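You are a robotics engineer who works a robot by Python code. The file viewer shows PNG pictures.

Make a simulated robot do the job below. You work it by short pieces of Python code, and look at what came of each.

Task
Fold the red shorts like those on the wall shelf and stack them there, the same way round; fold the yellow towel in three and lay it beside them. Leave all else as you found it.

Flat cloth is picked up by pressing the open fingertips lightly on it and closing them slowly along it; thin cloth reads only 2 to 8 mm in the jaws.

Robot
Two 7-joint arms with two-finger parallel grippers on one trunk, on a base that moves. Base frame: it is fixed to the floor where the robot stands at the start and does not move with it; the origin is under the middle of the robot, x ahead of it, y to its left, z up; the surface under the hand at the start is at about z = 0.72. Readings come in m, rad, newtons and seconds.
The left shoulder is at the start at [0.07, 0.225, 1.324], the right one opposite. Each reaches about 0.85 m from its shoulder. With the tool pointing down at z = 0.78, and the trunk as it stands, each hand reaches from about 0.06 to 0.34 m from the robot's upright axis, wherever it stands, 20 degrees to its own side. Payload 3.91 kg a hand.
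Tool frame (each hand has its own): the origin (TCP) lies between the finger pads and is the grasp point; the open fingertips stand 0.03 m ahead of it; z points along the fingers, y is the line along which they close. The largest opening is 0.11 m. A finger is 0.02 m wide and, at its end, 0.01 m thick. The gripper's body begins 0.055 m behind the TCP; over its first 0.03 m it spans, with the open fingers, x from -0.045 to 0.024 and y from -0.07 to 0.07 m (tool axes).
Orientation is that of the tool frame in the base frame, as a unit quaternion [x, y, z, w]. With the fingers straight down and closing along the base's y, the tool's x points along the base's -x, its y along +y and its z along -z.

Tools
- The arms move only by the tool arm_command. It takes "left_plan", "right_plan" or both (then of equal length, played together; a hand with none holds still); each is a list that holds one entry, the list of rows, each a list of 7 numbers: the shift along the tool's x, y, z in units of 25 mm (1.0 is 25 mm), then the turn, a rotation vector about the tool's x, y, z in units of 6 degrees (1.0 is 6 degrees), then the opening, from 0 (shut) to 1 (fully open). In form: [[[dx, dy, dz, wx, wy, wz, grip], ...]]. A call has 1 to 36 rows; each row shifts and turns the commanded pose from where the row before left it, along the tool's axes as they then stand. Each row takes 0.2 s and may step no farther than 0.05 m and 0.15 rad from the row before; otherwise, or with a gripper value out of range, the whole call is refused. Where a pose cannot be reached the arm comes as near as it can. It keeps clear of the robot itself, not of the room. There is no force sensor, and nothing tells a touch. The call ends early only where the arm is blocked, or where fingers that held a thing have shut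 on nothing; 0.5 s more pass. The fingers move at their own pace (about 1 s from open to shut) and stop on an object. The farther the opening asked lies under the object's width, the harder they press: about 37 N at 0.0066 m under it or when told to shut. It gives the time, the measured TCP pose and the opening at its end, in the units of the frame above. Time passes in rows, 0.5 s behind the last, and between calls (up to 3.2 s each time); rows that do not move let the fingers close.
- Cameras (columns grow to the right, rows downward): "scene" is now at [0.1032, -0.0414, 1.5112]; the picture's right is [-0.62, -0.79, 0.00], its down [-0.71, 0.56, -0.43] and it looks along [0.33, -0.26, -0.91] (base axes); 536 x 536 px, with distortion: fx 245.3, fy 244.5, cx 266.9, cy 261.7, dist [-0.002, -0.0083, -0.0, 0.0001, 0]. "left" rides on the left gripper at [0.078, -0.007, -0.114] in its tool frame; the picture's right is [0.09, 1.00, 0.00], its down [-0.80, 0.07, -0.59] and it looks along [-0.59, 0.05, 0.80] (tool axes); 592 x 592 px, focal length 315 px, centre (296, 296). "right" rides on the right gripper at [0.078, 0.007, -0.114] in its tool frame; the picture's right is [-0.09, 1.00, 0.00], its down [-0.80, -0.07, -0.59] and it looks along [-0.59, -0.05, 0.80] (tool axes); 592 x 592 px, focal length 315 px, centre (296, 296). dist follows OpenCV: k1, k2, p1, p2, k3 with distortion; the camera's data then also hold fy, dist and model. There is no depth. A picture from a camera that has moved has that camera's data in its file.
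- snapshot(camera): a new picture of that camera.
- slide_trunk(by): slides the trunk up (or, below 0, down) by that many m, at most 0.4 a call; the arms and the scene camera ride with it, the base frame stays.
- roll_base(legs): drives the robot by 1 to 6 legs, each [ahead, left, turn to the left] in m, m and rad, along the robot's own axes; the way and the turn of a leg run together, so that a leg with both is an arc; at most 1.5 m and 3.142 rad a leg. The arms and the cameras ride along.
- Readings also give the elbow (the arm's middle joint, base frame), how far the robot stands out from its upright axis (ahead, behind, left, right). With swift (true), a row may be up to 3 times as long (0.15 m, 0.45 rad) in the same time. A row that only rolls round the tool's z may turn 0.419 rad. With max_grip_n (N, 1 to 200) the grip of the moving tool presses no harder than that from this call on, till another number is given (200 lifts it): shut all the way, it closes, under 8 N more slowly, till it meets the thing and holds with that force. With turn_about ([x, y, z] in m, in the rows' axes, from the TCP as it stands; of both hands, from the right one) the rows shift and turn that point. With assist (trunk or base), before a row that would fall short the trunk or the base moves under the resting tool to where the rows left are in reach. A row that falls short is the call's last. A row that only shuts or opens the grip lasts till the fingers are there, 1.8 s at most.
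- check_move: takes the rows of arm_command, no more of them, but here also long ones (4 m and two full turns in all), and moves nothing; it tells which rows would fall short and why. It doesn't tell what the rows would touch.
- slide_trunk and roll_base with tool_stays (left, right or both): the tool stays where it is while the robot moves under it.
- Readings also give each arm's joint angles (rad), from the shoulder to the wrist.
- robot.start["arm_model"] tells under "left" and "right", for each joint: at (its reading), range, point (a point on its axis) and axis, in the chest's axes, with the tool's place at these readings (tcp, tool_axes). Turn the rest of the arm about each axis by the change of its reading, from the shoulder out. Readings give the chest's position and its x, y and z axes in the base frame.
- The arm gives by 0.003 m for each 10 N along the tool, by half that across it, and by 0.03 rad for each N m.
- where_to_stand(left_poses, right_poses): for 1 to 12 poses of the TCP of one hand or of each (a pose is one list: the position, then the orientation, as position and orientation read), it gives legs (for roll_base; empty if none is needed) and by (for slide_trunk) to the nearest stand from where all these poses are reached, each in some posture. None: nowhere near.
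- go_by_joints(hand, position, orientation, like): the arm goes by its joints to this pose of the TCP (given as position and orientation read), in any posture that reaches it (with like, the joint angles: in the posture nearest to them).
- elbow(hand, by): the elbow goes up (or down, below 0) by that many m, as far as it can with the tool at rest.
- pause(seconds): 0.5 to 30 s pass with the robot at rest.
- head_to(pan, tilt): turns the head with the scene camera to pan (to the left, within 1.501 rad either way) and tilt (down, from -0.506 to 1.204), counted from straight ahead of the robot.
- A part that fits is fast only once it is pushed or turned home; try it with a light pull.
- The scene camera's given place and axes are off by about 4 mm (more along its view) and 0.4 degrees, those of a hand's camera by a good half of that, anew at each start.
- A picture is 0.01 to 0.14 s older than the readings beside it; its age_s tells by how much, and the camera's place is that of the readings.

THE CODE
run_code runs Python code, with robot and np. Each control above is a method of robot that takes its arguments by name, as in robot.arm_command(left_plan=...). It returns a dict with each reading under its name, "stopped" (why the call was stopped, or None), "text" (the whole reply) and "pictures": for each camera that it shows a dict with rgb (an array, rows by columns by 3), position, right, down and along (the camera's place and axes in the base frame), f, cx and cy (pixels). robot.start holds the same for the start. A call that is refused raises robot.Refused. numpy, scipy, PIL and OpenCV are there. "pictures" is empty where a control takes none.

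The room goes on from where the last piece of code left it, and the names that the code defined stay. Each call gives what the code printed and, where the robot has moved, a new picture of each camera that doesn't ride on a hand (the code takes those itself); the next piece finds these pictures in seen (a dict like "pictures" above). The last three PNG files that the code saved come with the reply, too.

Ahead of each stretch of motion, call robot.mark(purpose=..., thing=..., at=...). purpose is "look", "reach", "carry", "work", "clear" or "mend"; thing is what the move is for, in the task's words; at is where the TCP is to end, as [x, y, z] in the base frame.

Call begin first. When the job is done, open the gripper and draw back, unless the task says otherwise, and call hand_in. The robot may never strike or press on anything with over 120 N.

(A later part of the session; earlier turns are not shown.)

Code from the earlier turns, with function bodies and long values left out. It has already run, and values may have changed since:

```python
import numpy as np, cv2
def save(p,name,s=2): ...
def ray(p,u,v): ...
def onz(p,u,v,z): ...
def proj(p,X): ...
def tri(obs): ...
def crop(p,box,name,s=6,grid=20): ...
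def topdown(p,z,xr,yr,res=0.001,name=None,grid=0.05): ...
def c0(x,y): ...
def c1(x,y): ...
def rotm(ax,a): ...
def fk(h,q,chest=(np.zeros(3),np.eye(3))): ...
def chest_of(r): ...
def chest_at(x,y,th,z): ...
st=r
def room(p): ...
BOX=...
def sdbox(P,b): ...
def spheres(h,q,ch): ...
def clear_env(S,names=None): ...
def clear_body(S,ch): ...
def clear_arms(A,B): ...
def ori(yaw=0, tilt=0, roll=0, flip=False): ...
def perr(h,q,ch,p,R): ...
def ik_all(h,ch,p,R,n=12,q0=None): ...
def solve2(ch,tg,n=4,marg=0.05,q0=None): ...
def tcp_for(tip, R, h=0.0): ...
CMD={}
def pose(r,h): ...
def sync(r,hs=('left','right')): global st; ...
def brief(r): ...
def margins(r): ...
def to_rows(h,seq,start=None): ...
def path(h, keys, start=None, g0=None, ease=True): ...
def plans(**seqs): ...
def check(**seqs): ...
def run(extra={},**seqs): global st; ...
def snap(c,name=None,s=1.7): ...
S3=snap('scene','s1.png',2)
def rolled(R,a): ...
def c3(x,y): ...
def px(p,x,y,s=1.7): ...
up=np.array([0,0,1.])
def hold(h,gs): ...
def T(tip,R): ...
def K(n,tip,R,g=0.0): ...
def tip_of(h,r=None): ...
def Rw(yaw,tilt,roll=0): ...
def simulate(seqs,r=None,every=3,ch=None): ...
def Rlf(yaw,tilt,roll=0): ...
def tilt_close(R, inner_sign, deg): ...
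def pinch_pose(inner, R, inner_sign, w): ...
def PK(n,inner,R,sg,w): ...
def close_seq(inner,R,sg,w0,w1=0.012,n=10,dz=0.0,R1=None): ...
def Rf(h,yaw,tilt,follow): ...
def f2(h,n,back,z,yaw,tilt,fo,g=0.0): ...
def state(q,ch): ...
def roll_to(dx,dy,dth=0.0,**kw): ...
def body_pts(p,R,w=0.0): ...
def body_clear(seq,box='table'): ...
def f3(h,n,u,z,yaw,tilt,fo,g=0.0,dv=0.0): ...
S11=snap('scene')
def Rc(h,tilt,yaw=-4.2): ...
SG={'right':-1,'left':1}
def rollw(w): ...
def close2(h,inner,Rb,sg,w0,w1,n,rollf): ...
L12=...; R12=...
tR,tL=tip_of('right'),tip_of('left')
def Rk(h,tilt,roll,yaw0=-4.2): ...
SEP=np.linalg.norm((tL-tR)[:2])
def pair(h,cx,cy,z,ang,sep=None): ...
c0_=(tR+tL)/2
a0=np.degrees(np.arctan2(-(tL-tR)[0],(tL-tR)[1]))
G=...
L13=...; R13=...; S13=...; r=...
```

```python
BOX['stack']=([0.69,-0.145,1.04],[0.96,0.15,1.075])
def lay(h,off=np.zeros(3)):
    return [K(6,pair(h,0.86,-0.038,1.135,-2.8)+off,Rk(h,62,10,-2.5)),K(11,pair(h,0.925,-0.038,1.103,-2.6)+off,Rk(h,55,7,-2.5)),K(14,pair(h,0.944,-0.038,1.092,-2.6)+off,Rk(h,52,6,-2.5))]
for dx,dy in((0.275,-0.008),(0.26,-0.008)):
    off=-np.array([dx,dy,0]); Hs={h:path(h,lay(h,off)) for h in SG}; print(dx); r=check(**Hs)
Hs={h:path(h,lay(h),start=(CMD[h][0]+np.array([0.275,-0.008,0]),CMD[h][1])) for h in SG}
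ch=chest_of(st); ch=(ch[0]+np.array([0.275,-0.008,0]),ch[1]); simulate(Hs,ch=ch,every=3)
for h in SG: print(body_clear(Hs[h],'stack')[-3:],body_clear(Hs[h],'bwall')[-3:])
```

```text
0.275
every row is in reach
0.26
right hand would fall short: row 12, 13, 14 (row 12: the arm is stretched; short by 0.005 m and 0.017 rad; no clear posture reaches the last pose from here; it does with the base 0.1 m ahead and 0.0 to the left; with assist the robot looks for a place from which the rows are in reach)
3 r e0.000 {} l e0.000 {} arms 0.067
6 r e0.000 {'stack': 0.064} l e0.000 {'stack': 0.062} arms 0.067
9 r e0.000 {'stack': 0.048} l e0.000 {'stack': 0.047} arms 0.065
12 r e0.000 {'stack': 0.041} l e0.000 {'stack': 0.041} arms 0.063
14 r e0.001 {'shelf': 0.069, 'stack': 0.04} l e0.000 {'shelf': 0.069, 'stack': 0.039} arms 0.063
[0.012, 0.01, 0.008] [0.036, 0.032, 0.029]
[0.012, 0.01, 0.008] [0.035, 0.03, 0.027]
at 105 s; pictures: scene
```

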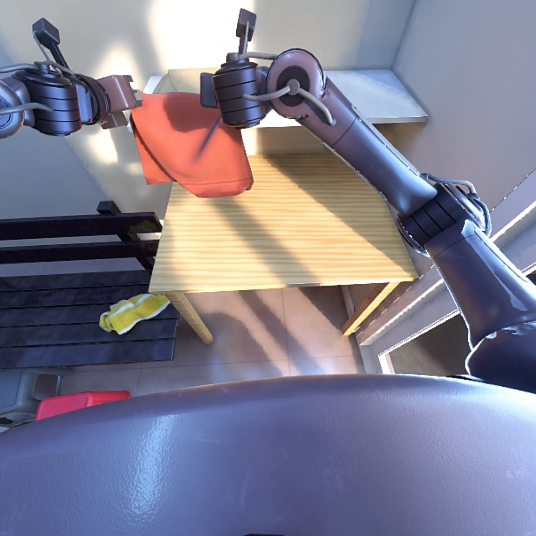

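```python
robot.mark(purpose='carry',thing='red shorts',at=[0.76,-0.137,1.195])
r=roll_to(0.29,-0.008,-0.004); margins(r); print(r['text'][-300:])
R13=snap('right','r.png'); L13=snap('left','l.png'); S13=snap('scene','s1.png',2)
Hs={h:path(h,lay(h)) for h in SG}; r=check(**Hs)
```

```text
t 107.8 stopped None base [0.0864, -0.1534, -0.003] chest z 1.2278 out [0.72, 0.26, 0.55, 0.37]
  left [0.7772 0.0579 1.1957] z [ 0.91 -0.22 -0.37] y [-0.15 -0.97  0.21] w 0.0041 q [ 1.56  1.02 -1.32  1.76 -0.67 -0.45 -1.11] el [0.331, 0.317, 1.232] err [0. 0. 0.]
  right [ 0.7638 -0.1425  1.1949] z [ 0.92  0.11 -0.37] y [ 0.04 -0.98 -0.2 ] w 0.0076 q [ 1.24  0.28 -0.9   1.59 -0.8  -1.18 -1.26] el [0.435, -0.448, 1.143] err [0. 0. 0.]
  clear left {'shelf': 0.129, 'stack': 0.099}
  clear right {'shelf': 0.13, 'stack': 0.102}
  arms 0.066
.448, 1.143]
trunk travel left (down, up): [-0.723, 0.217]
robot x, y, heading: [0.0864, -0.1534, -0.003]
stands out: [0.72, 0.26, 0.55, 0.37]
chest position: [0.0928, -0.152, 1.2278]
chest axes: [[1.0, -0.0053, -0.0053], [0.0053, 1.0, -0.0011], [0.0053, 0.0011, 1.0]]
head pan, tilt: [-0.099, 0.998]
every row is in reach
at 108 s; pictures: scene, r.png, l.png, s1.png
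```

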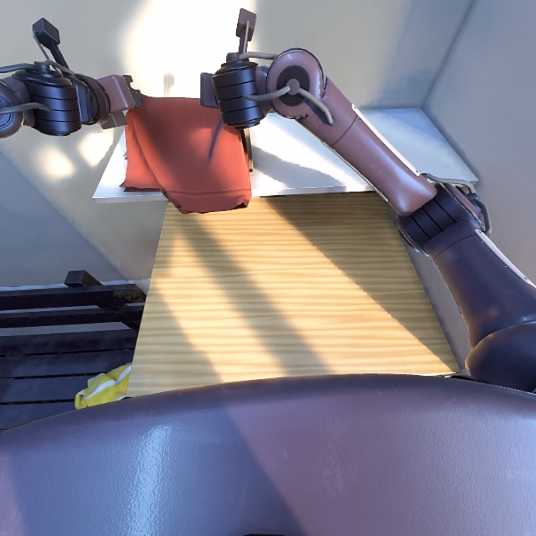

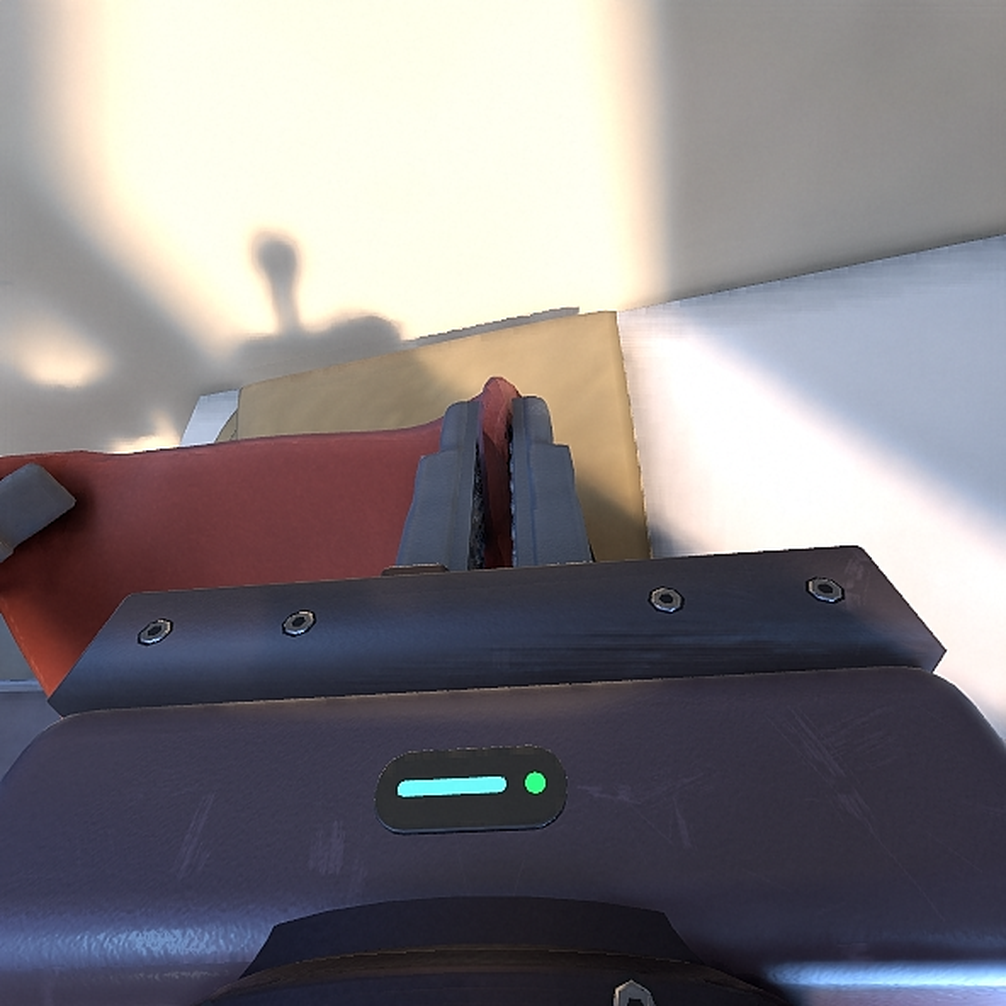

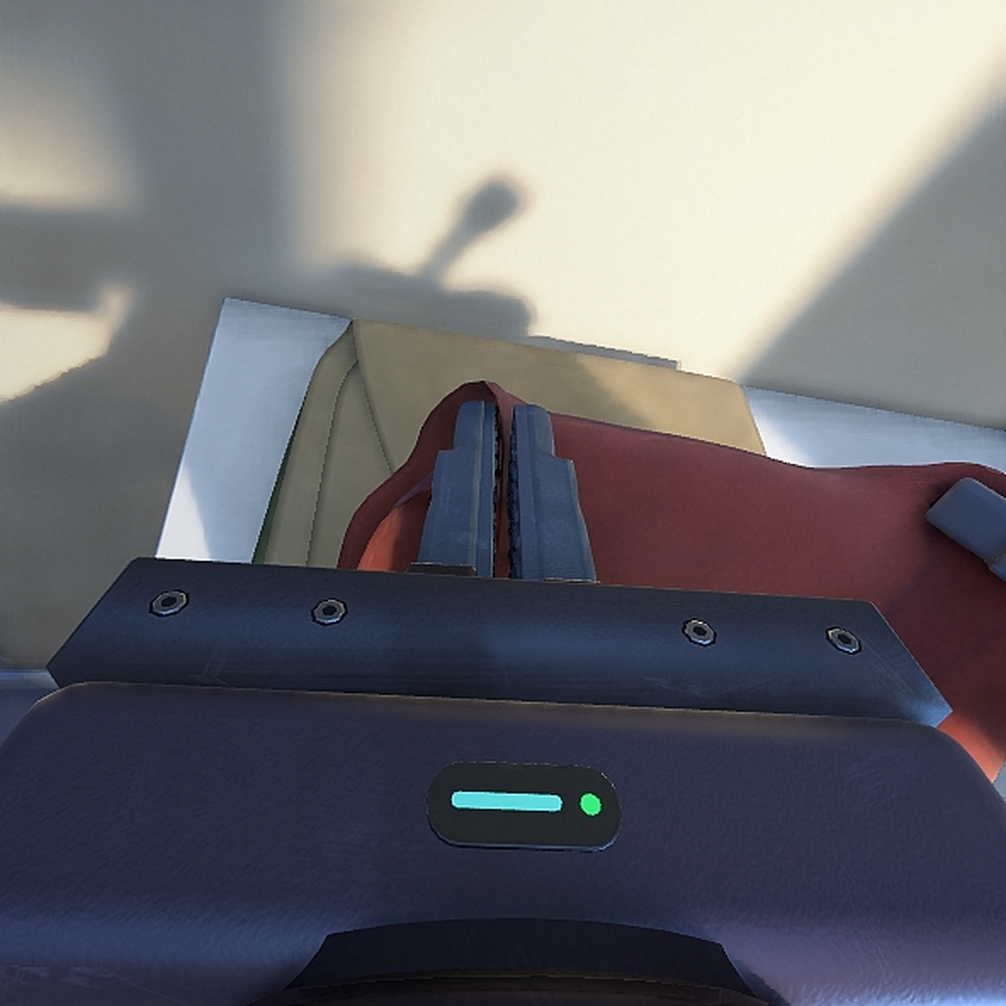

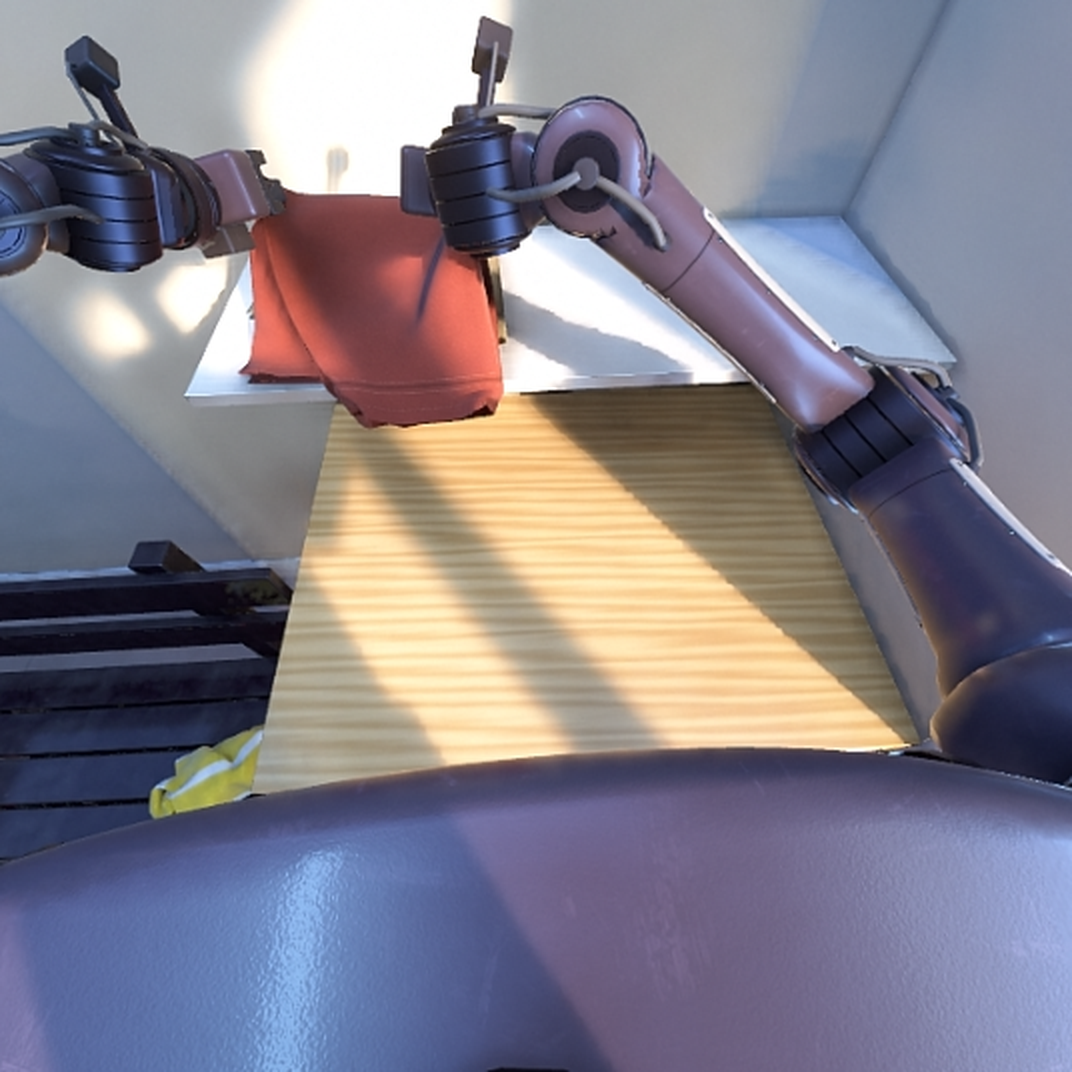

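```python
print(tri([px(L13,353,320),px(R13,240,388)]),tri([px(L13,737,382),px(R13,615,312)]),tri([px(L13,225,297),px(R13,200,395)]))
def lay(h):
    return [K(6,pair(h,0.86,-0.043,1.135,-2.9),Rk(h,62,10,-2.5)),K(11,pair(h,0.925,-0.042,1.103,-2.6),Rk(h,55,7,-2.5)),K(14,pair(h,0.944,-0.041,1.092,-2.6),Rk(h,52,6,-2.5))]
Hs={h:path(h,lay(h)) for h in SG}
robot.mark(purpose='carry',thing='red shorts',at=list(map(float,Hs['right'][-1][0])))
r=run(**Hs); margins(r)
R13=snap('right','r.png'); L13=snap('left','l.png'); S13=snap('scene'); crop(S13,(85,80,285,220),'c0.png',6)
```

```text
(array([0.9602, 0.0917, 1.0787]), [0.00021202014512111417, 0.00021202014512100245]) (array([ 0.9513, -0.1778,  1.08  ]), [0.0011493537505879974, 0.0011493537505882752]) (array([0.9976, 0.1673, 1.0492]), [0.0007438406097859505, 0.0007438406097861552])
t 111.3 stopped None base [0.0864, -0.1534, -0.003] chest z 1.2275 out [0.87, 0.26, 0.39, 0.29]
  left [0.9227 0.059  1.1183] z [ 0.78 -0.18 -0.6 ] y [-0.15 -0.98  0.1 ] w 0.0041 q [ 1.62  0.42 -1.45  0.7  -0.77 -0.1  -1.46] el [0.44, 0.174, 1.245] err [-2.5 -1.   7.9]
  right [ 0.9146 -0.1394  1.1178] z [ 0.79  0.1  -0.61] y [ 0.05 -0.99 -0.11] w 0.0086 q [ 1.53 -0.17 -0.96  0.33 -0.6  -0.65 -1.75] el [0.449, -0.314, 1.227] err [-1.5  0.4  7.4]
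  clear left {'shelf': 0.079, 'bwall': 0.081, 'stack': 0.049}
  clear right {'shelf': 0.078, 'bwall': 0.081, 'stack': 0.049}
  arms 0.062
at 112 s; pictures: scene, r.png, l.png, c0.png
```

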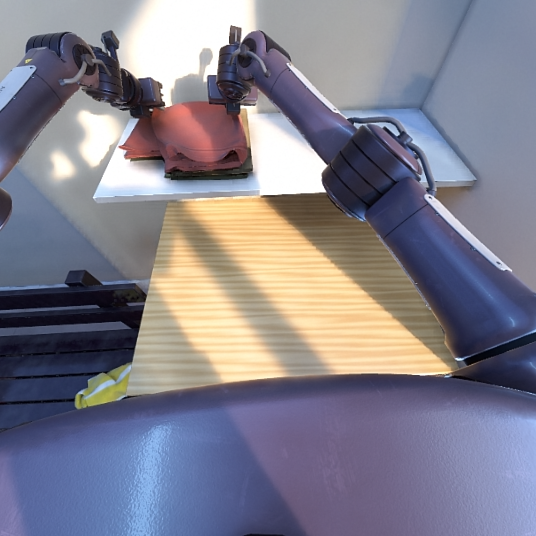

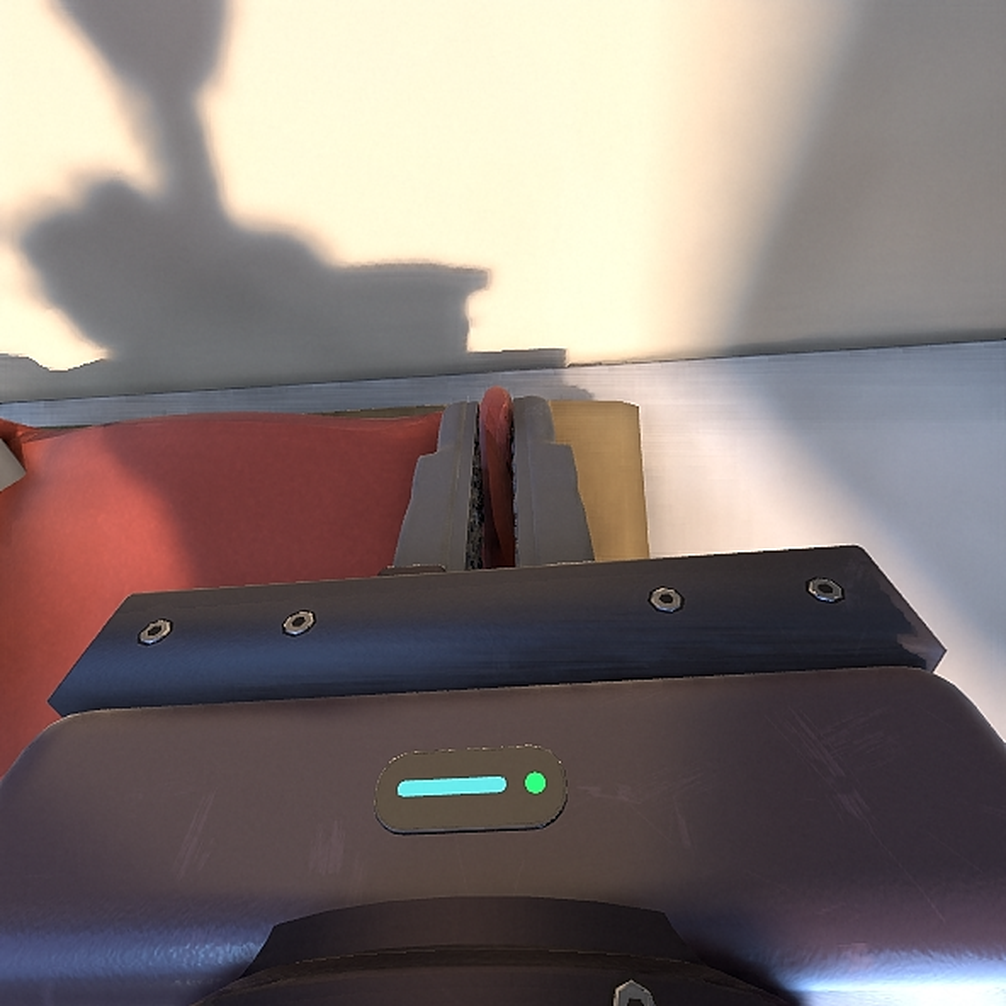

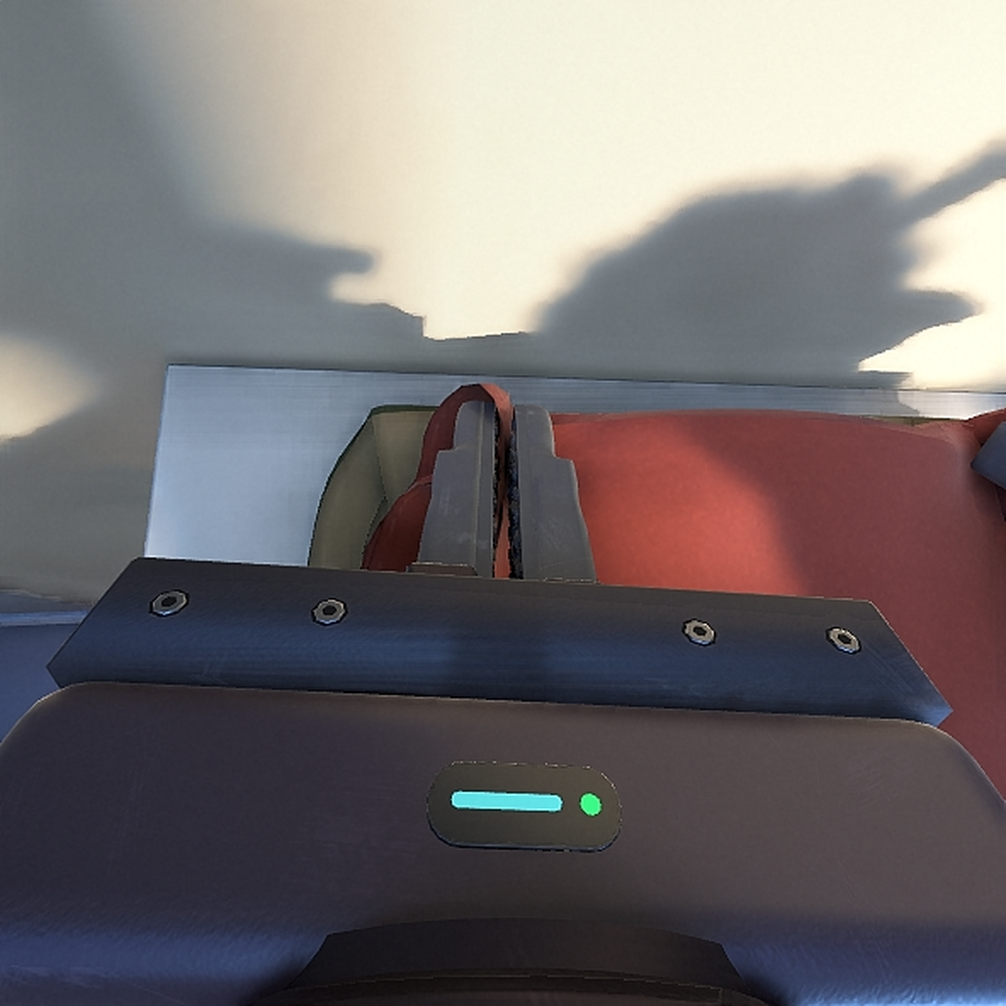

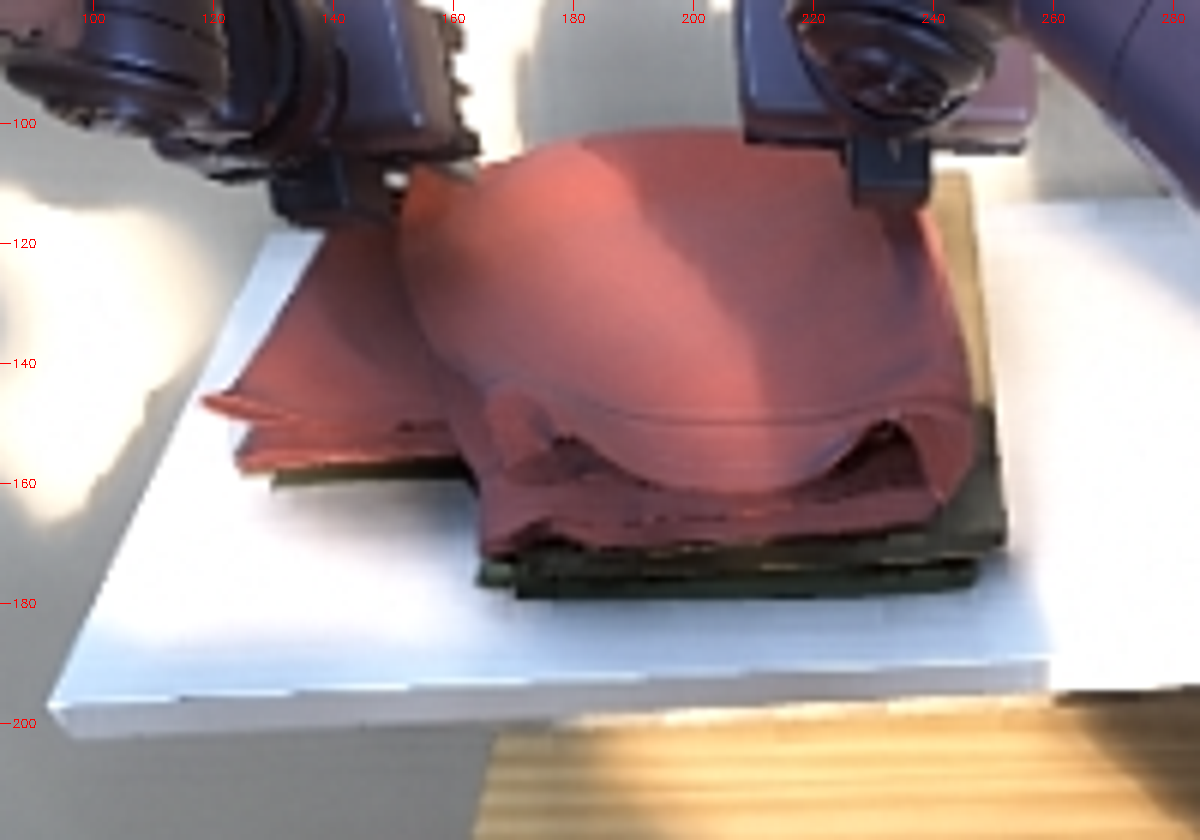

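```python
Rel={}
for h in SG:
    R_=Rk(h,52,4,-2.5); t=pair(h,0.943,-0.041,1.096,-2.6); s=1 if h=='left' else -1; Vv=np.array([0.045,1,0])*s
    inn=t-Vv*0.005+np.array([-0.006,0,0])
    Rel[h]=path(h,[PK(2,inn+up*-0.001,R_,SG[h],0.012),PK(6,inn+Vv*0.003,R_,SG[h],0.06),PK(12,inn+Vv*0.05-up*0.001,R_,SG[h],0.06),
                   PK(15,inn+Vv*0.06+np.array([-0.02,0,0.035]),R_,SG[h],0.06),K(21,(0.80,0.11,1.19) if h=='left' else (0.79,-0.19,1.19),Rk(h,50,0,-2.5),0.55)],ease=False,g0=0.0)
    print(body_clear(Rel[h],'stack')[:14])
r=check(**Rel)
if 'every row is in reach' in r['text']:
    robot.mark(purpose='clear',thing='red shorts',at=list(map(float,Rel['right'][-1][0])))
    r=run(**Rel); margins(r)
    R14=snap('right','r.png'); L14=snap('left','l.png'); S14=snap('scene'); crop(S14,(85,80,285,220),'c0.png',6)
```

```text
[0.015, 0.018, 0.018, 0.017, 0.019, 0.022, 0.022, 0.021, 0.021, 0.021, 0.021, 0.021, 0.028, 0.043]
[0.015, 0.018, 0.018, 0.017, 0.017, 0.018, 0.022, 0.021, 0.021, 0.021, 0.021, 0.021, 0.028, 0.043]
every row is in reach
t 117.4 stopped None base [0.0865, -0.1534, -0.003] chest z 1.2276 out [0.72, 0.26, 0.52, 0.29]
  left [0.7769 0.1138 1.2095] z [ 0.76 -0.11 -0.64] y [-0.15 -0.99 -0.  ] w 0.0597 q [ 1.79  0.91 -1.36  1.49 -1.16 -0.26 -1.21] el [0.353, 0.295, 1.275] err [-0.4  0.5  0.2]
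  right [ 0.7663 -0.1907  1.2101] z [ 0.77  0.04 -0.64] y [ 0.05 -1.   -0.  ] w 0.0597 q [ 1.15 -0.16 -0.16  1.3  -1.44 -1.64 -1.54] el [0.433, -0.329, 1.125] err [-0.7  0.4  0.8]
  clear left {'stack': 0.147}
  clear right {'stack': 0.147}
  arms 0.156
at 117 s; pictures: scene, r.png, l.png, c0.png
```

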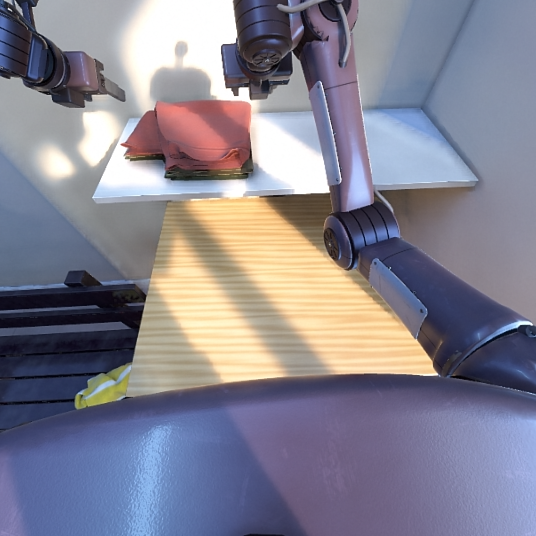

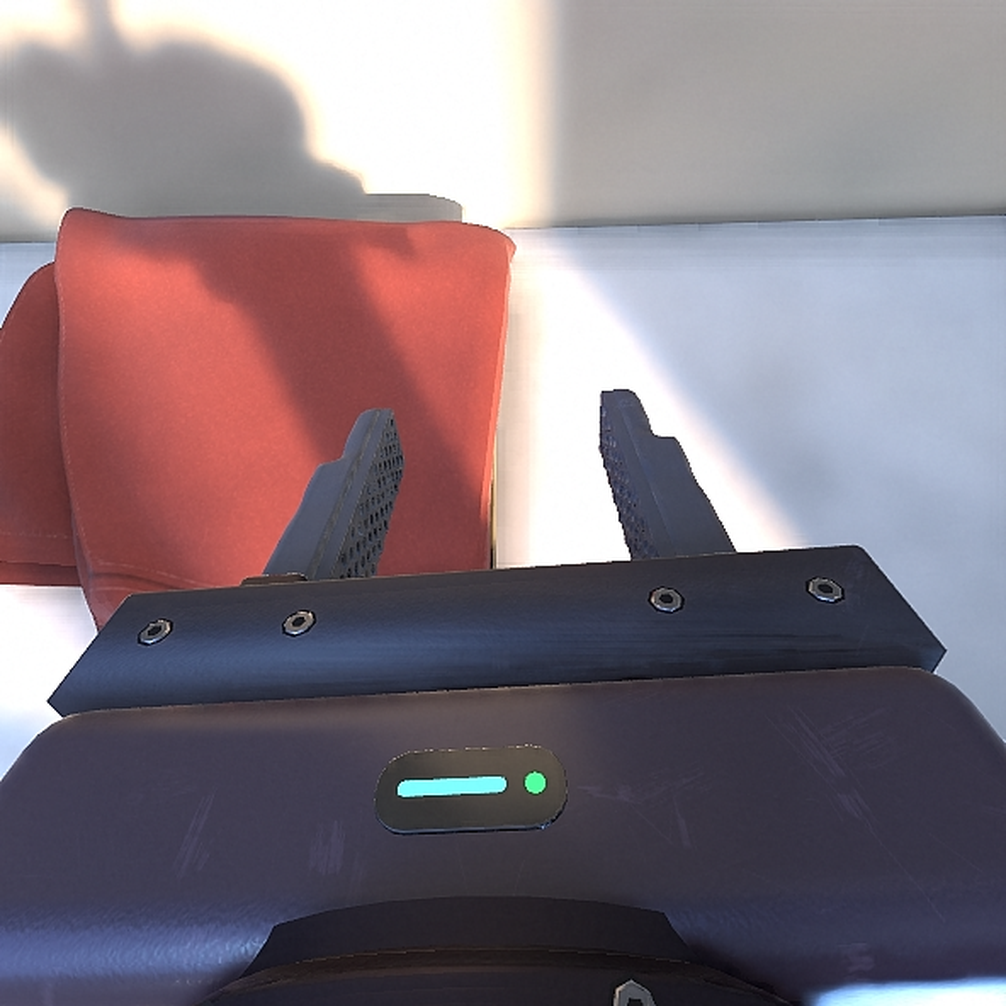

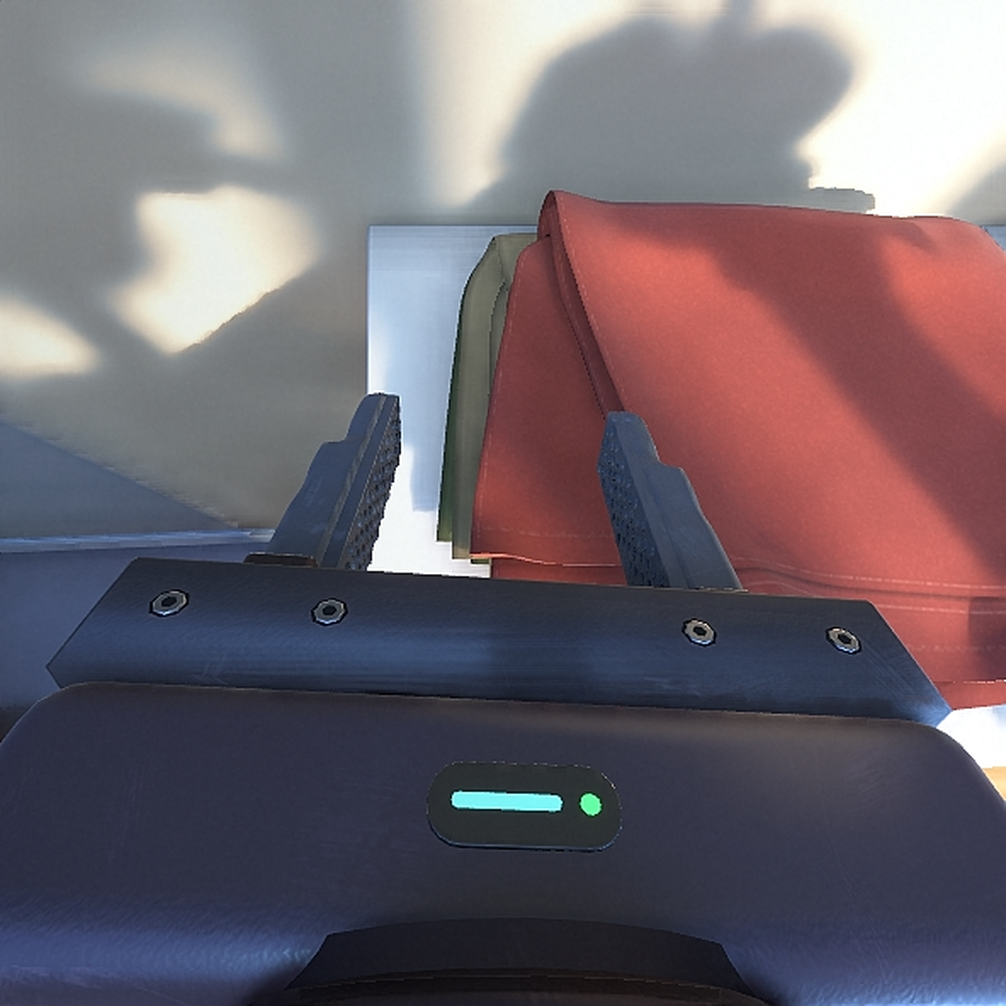

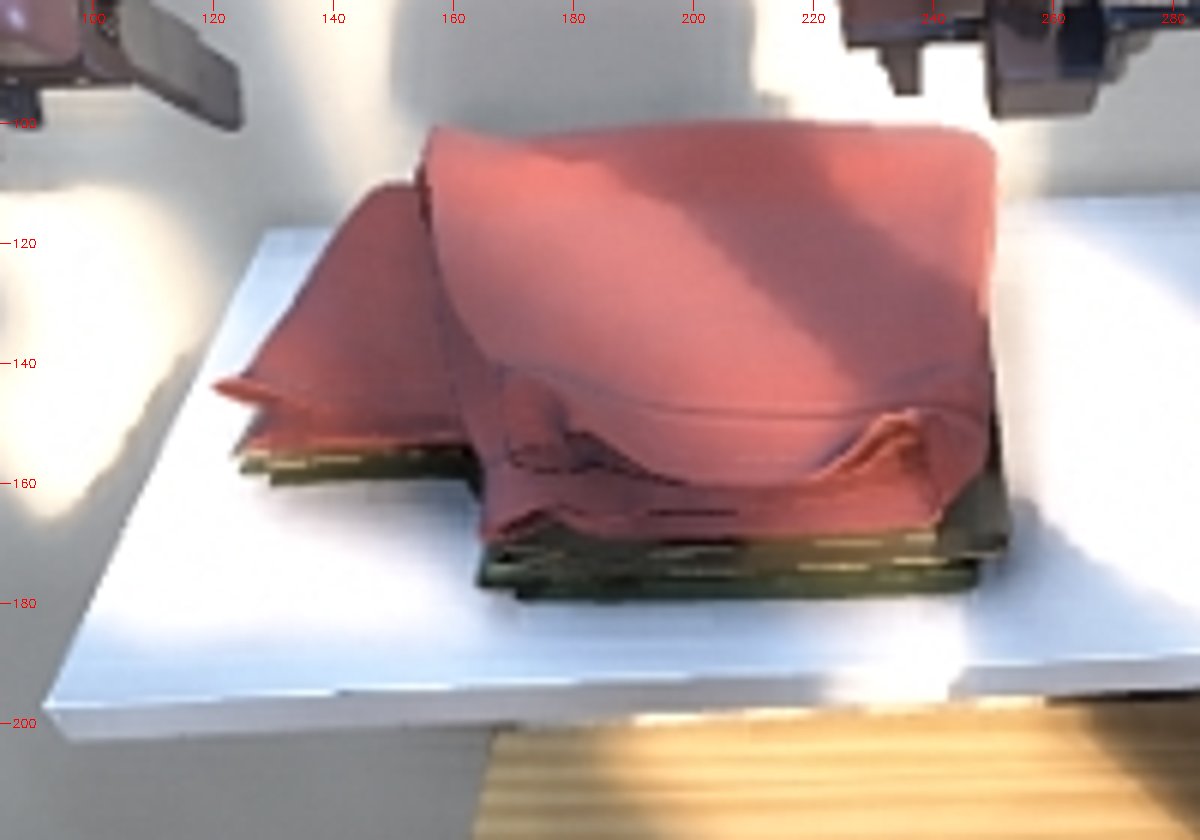

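```python
def cs(x,y): return (S14,85+x/6-.5,80+y/6-.5)
print('crease L top',tri([px(L14,553,191),px(R14,72,209),cs(433,127)]))
print('leg back corner',tri([px(L14,535,241),px(R14,48,264)]))
print('hem corner',tri([px(L14,470,555),cs(214,386)]))
print('crease R',tri([px(R14,510,240),cs(992,150)]))
for nm,(x,y),zs in(('waist L low',(485,540),(1.08,1.088)),('waist R low',(937,522),(1.08,1.088)),('bump R',(905,411),(1.1,1.11)),('bump L',(520,385),(1.1,1.11)),('mid top',(740,485),(1.085,1.095))):
    print(nm,[onz(*cs(x,y),z) for z in zs])
topdown(S14,1.09,(0.6,1.02),(-0.25,0.22),res=0.0005,name='t1.png')
```

```text
crease L top (array([0.9691, 0.0623, 1.1005]), [0.0015439574178942944, 0.0004355191204206196, 0.0017745958677853602])
leg back corner (array([0.9382, 0.074 , 1.0983]), [0.002146011664015526, 0.002146011664015648])
hem corner (array([0.7757, 0.1208, 1.096 ]), [0.00033291954891655456, 0.0003329195489165769])
crease R (array([ 0.9406, -0.1884,  1.0898]), [4.301459906897016e-05, 4.301459906894249e-05])
waist L low [array([0.6929, 0.0139, 1.08  ]), array([0.6817, 0.0099, 1.088 ])]
waist R low [array([ 0.6863, -0.1507,  1.08  ]), array([ 0.6753, -0.1509,  1.088 ])]
bump R [array([ 0.7253, -0.1424,  1.1   ]), array([ 0.7095, -0.1429,  1.11  ])]
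bump L [array([0.7571, 0.0016, 1.1   ]), array([ 0.7403, -0.0033,  1.11  ])]
mid top [array([ 0.7087, -0.0791,  1.085 ]), array([ 0.6941, -0.0814,  1.095 ])]
at 117 s; pictures: t1.png
```

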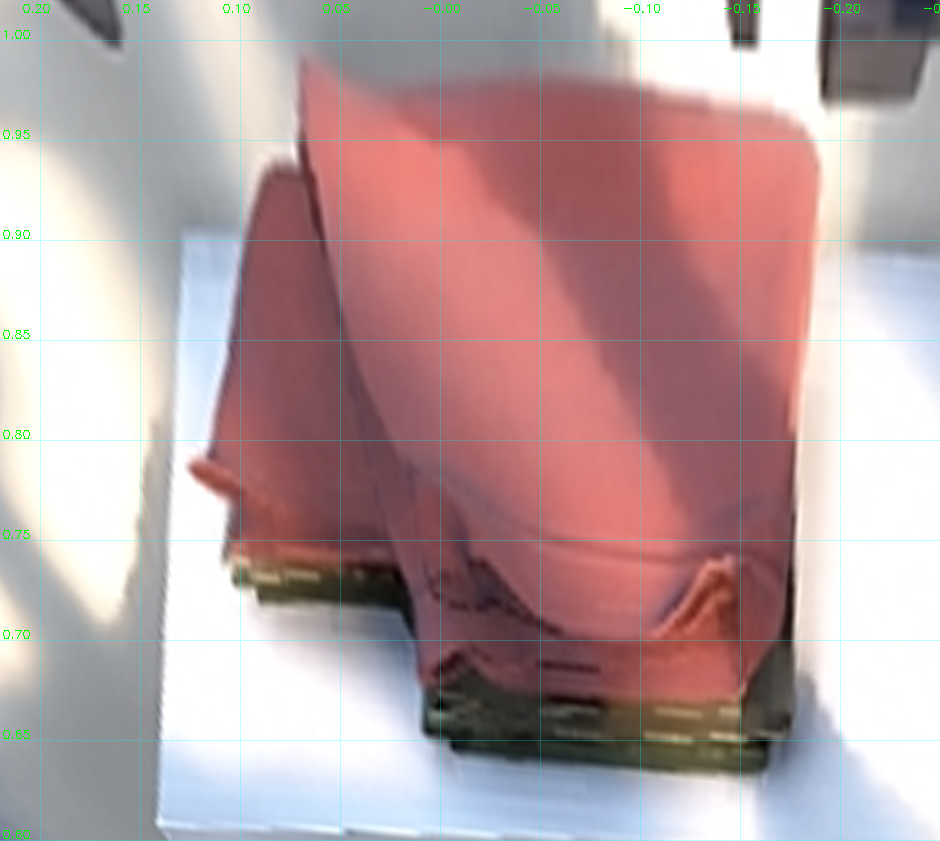

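```python
Rs=ori(-2.5,50,0,True)
def KL(n,low,R,g): return (n,tcp_for(low,R),R,g)
sr=path('right',[KL(5,(0.81,-0.085,1.135),Rs,0.95),KL(8,(0.795,-0.073,1.099),Rs,1.0),KL(12,(0.745,-0.072,1.092),Rs,1.0),KL(17,(0.68,-0.071,1.089),Rs,1.0),KL(20,(0.64,-0.085,1.10),ori(0,52,0,True),1.0),KL(27,(0.56,-0.25,1.06),ori(15,55,0,True),0.8)],ease=False)
sl=path('left',[K(10,(0.70,0.19,1.18),ori(-2,50,0,True),0.6),K(20,(0.59,0.23,1.10),ori(0,45,0,True),0.7),K(27,(0.55,0.22,1.0),ori(0,38,0,True),0.7)],ease=False)
print(body_clear(sr,'stack')); simulate(dict(right=sr,left=sl),every=3); r=check(right=sr,left=sl)
crop(S11,(90,280,190,345),'c0.png',10); crop(S3,(100,315,200,395),'c1.png',10)
```

```text
[0.099, 0.09, 0.081, 0.071, 0.06, 0.047, 0.032, 0.024, 0.021, 0.019, 0.018, 0.017, 0.016, 0.015, 0.015, 0.014, 0.016, 0.027, 0.04, 0.051, 0.058, 0.064, 0.072, 0.086, 0.106, 0.116, 0.129]
3 r e0.000 {} l e0.000 {} arms 0.106
6 r e0.000 {} l e0.000 {} arms 0.107
9 r e0.000 {'stack': 0.059} l e0.000 {} arms 0.117
12 r e0.000 {'stack': 0.06} l e0.000 {} arms 0.131
15 r e0.000 {} l e0.000 {} arms 0.144
18 r e0.000 {} l e0.000 {} arms 0.147
21 r e0.000 {} l e0.000 {} arms 0.169
24 r e0.000 {} l e0.000 {} arms 0.235
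27 r e0.000 {} l e0.000 {} arms 0.292
every row is in reach
at 117 s; pictures: scene, c0.png, c1.png
```

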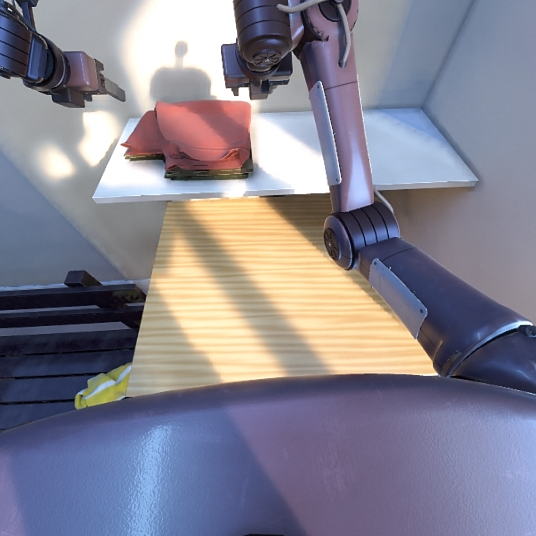

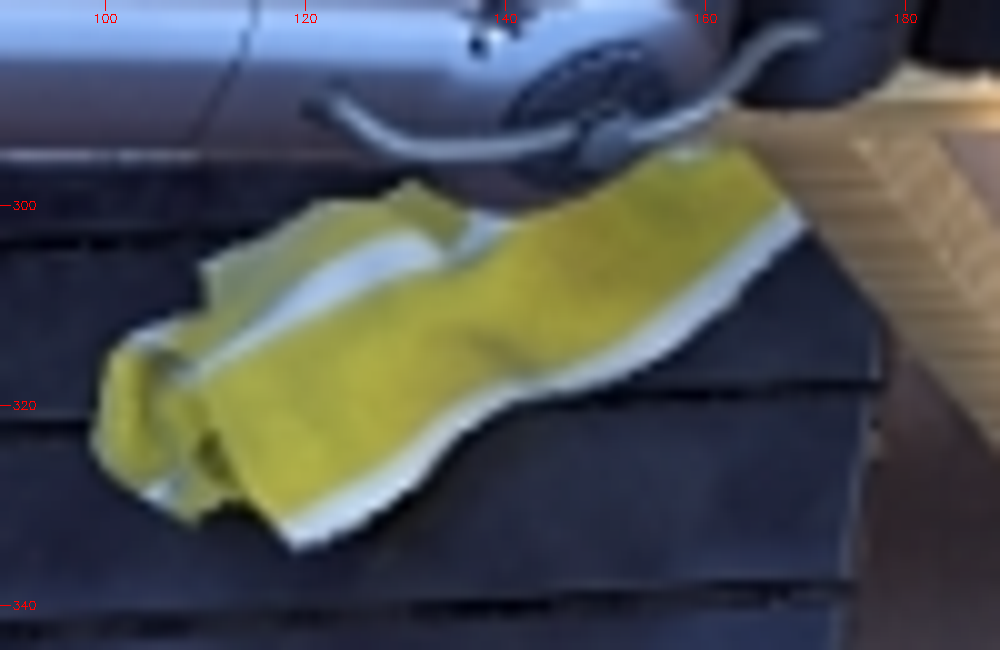

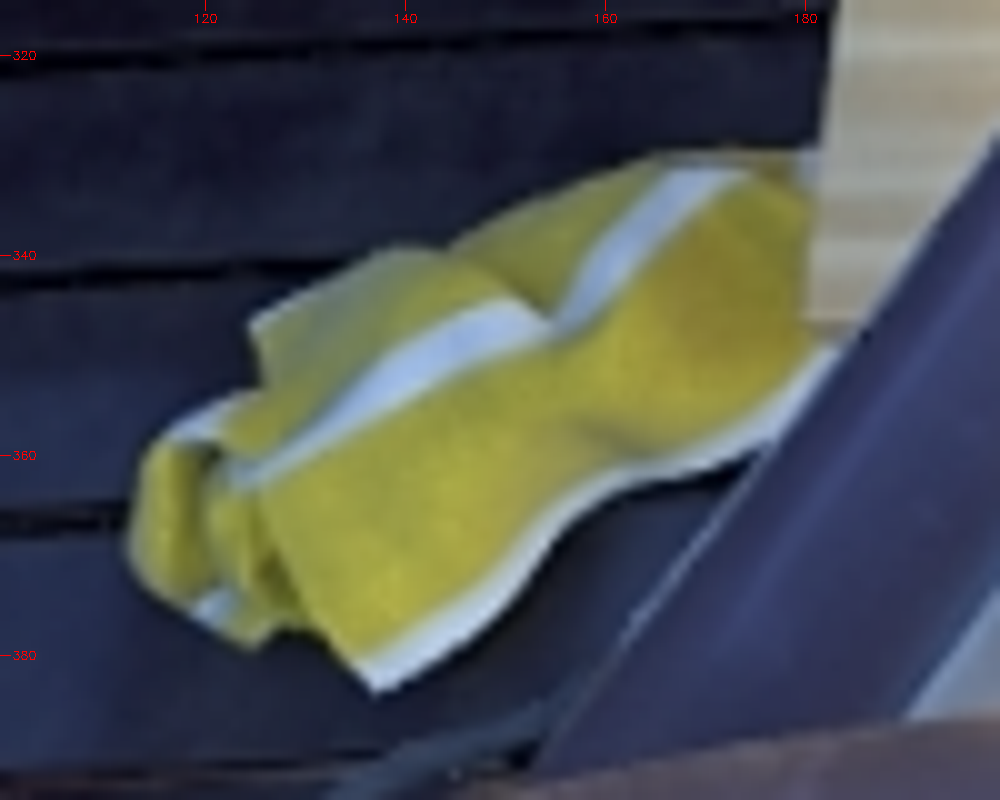

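```python
robot.mark(purpose='work',thing='red shorts',at=list(map(float,sr[16][0])))
r=run(right=sr[:19],left=sl[:19])
robot.mark(purpose='clear',thing='red shorts',at=list(map(float,sr[-1][0])))
r=run(right=sr[19:],left=sl[19:]); margins(r)
R15=snap('right','r.png'); L15=snap('left','l.png'); S14=snap('scene'); crop(S14,(85,80,285,220),'c0.png',6)
```

```text
t 122.2 stopped None base [0.0865, -0.1534, -0.003] chest z 1.2271 out [0.58, 0.26, 0.6, 0.29]
  left [0.5762 0.2298 1.1318] z [ 0.71 -0.   -0.7 ] y [-0.01 -1.   -0.  ] w 0.0759 q [ 1.68  1.66 -1.3   2.2  -1.2  -0.2  -1.06] el [0.153, 0.372, 1.232] err [-0.3  0.4  0.3]
  right [ 0.6349 -0.0771  1.1245] z [ 0.78 -0.01 -0.62] y [-0.02 -1.   -0.  ] w 0.1077 q [ 0.78 -0.18 -0.65  1.72 -0.92 -1.85 -1.59] el [0.373, -0.313, 1.031] err [-0.9  0.7  0.8]
t 126.0 stopped None base [0.0865, -0.1534, -0.003] chest z 1.2284 out [0.5, 0.26, 0.59, 0.28]
  left [0.5318 0.2206 1.0233] z [ 0.62 -0.   -0.78] y [ 0. -1.  0.] w 0.0759 q [ 1.59  1.76 -1.56  2.3  -1.   -0.31 -1.12] el [0.121, 0.37, 1.228] err [ 0.3  0.6 -0.3]
  right [ 0.5427 -0.2549  1.0849] z [ 0.79  0.21 -0.57] y [ 0.26 -0.97 -0.  ] w 0.0877 q [-0.03 -0.14 -0.13  2.49 -0.69 -1.52 -2.65] el [0.166, -0.333, 0.932] err [ 0.9 -0.  -0.5]
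  clear left {}
  clear right {'shelf': 0.145}
  arms 0.318
at 126 s; pictures: scene, r.png, l.png, c0.png
```

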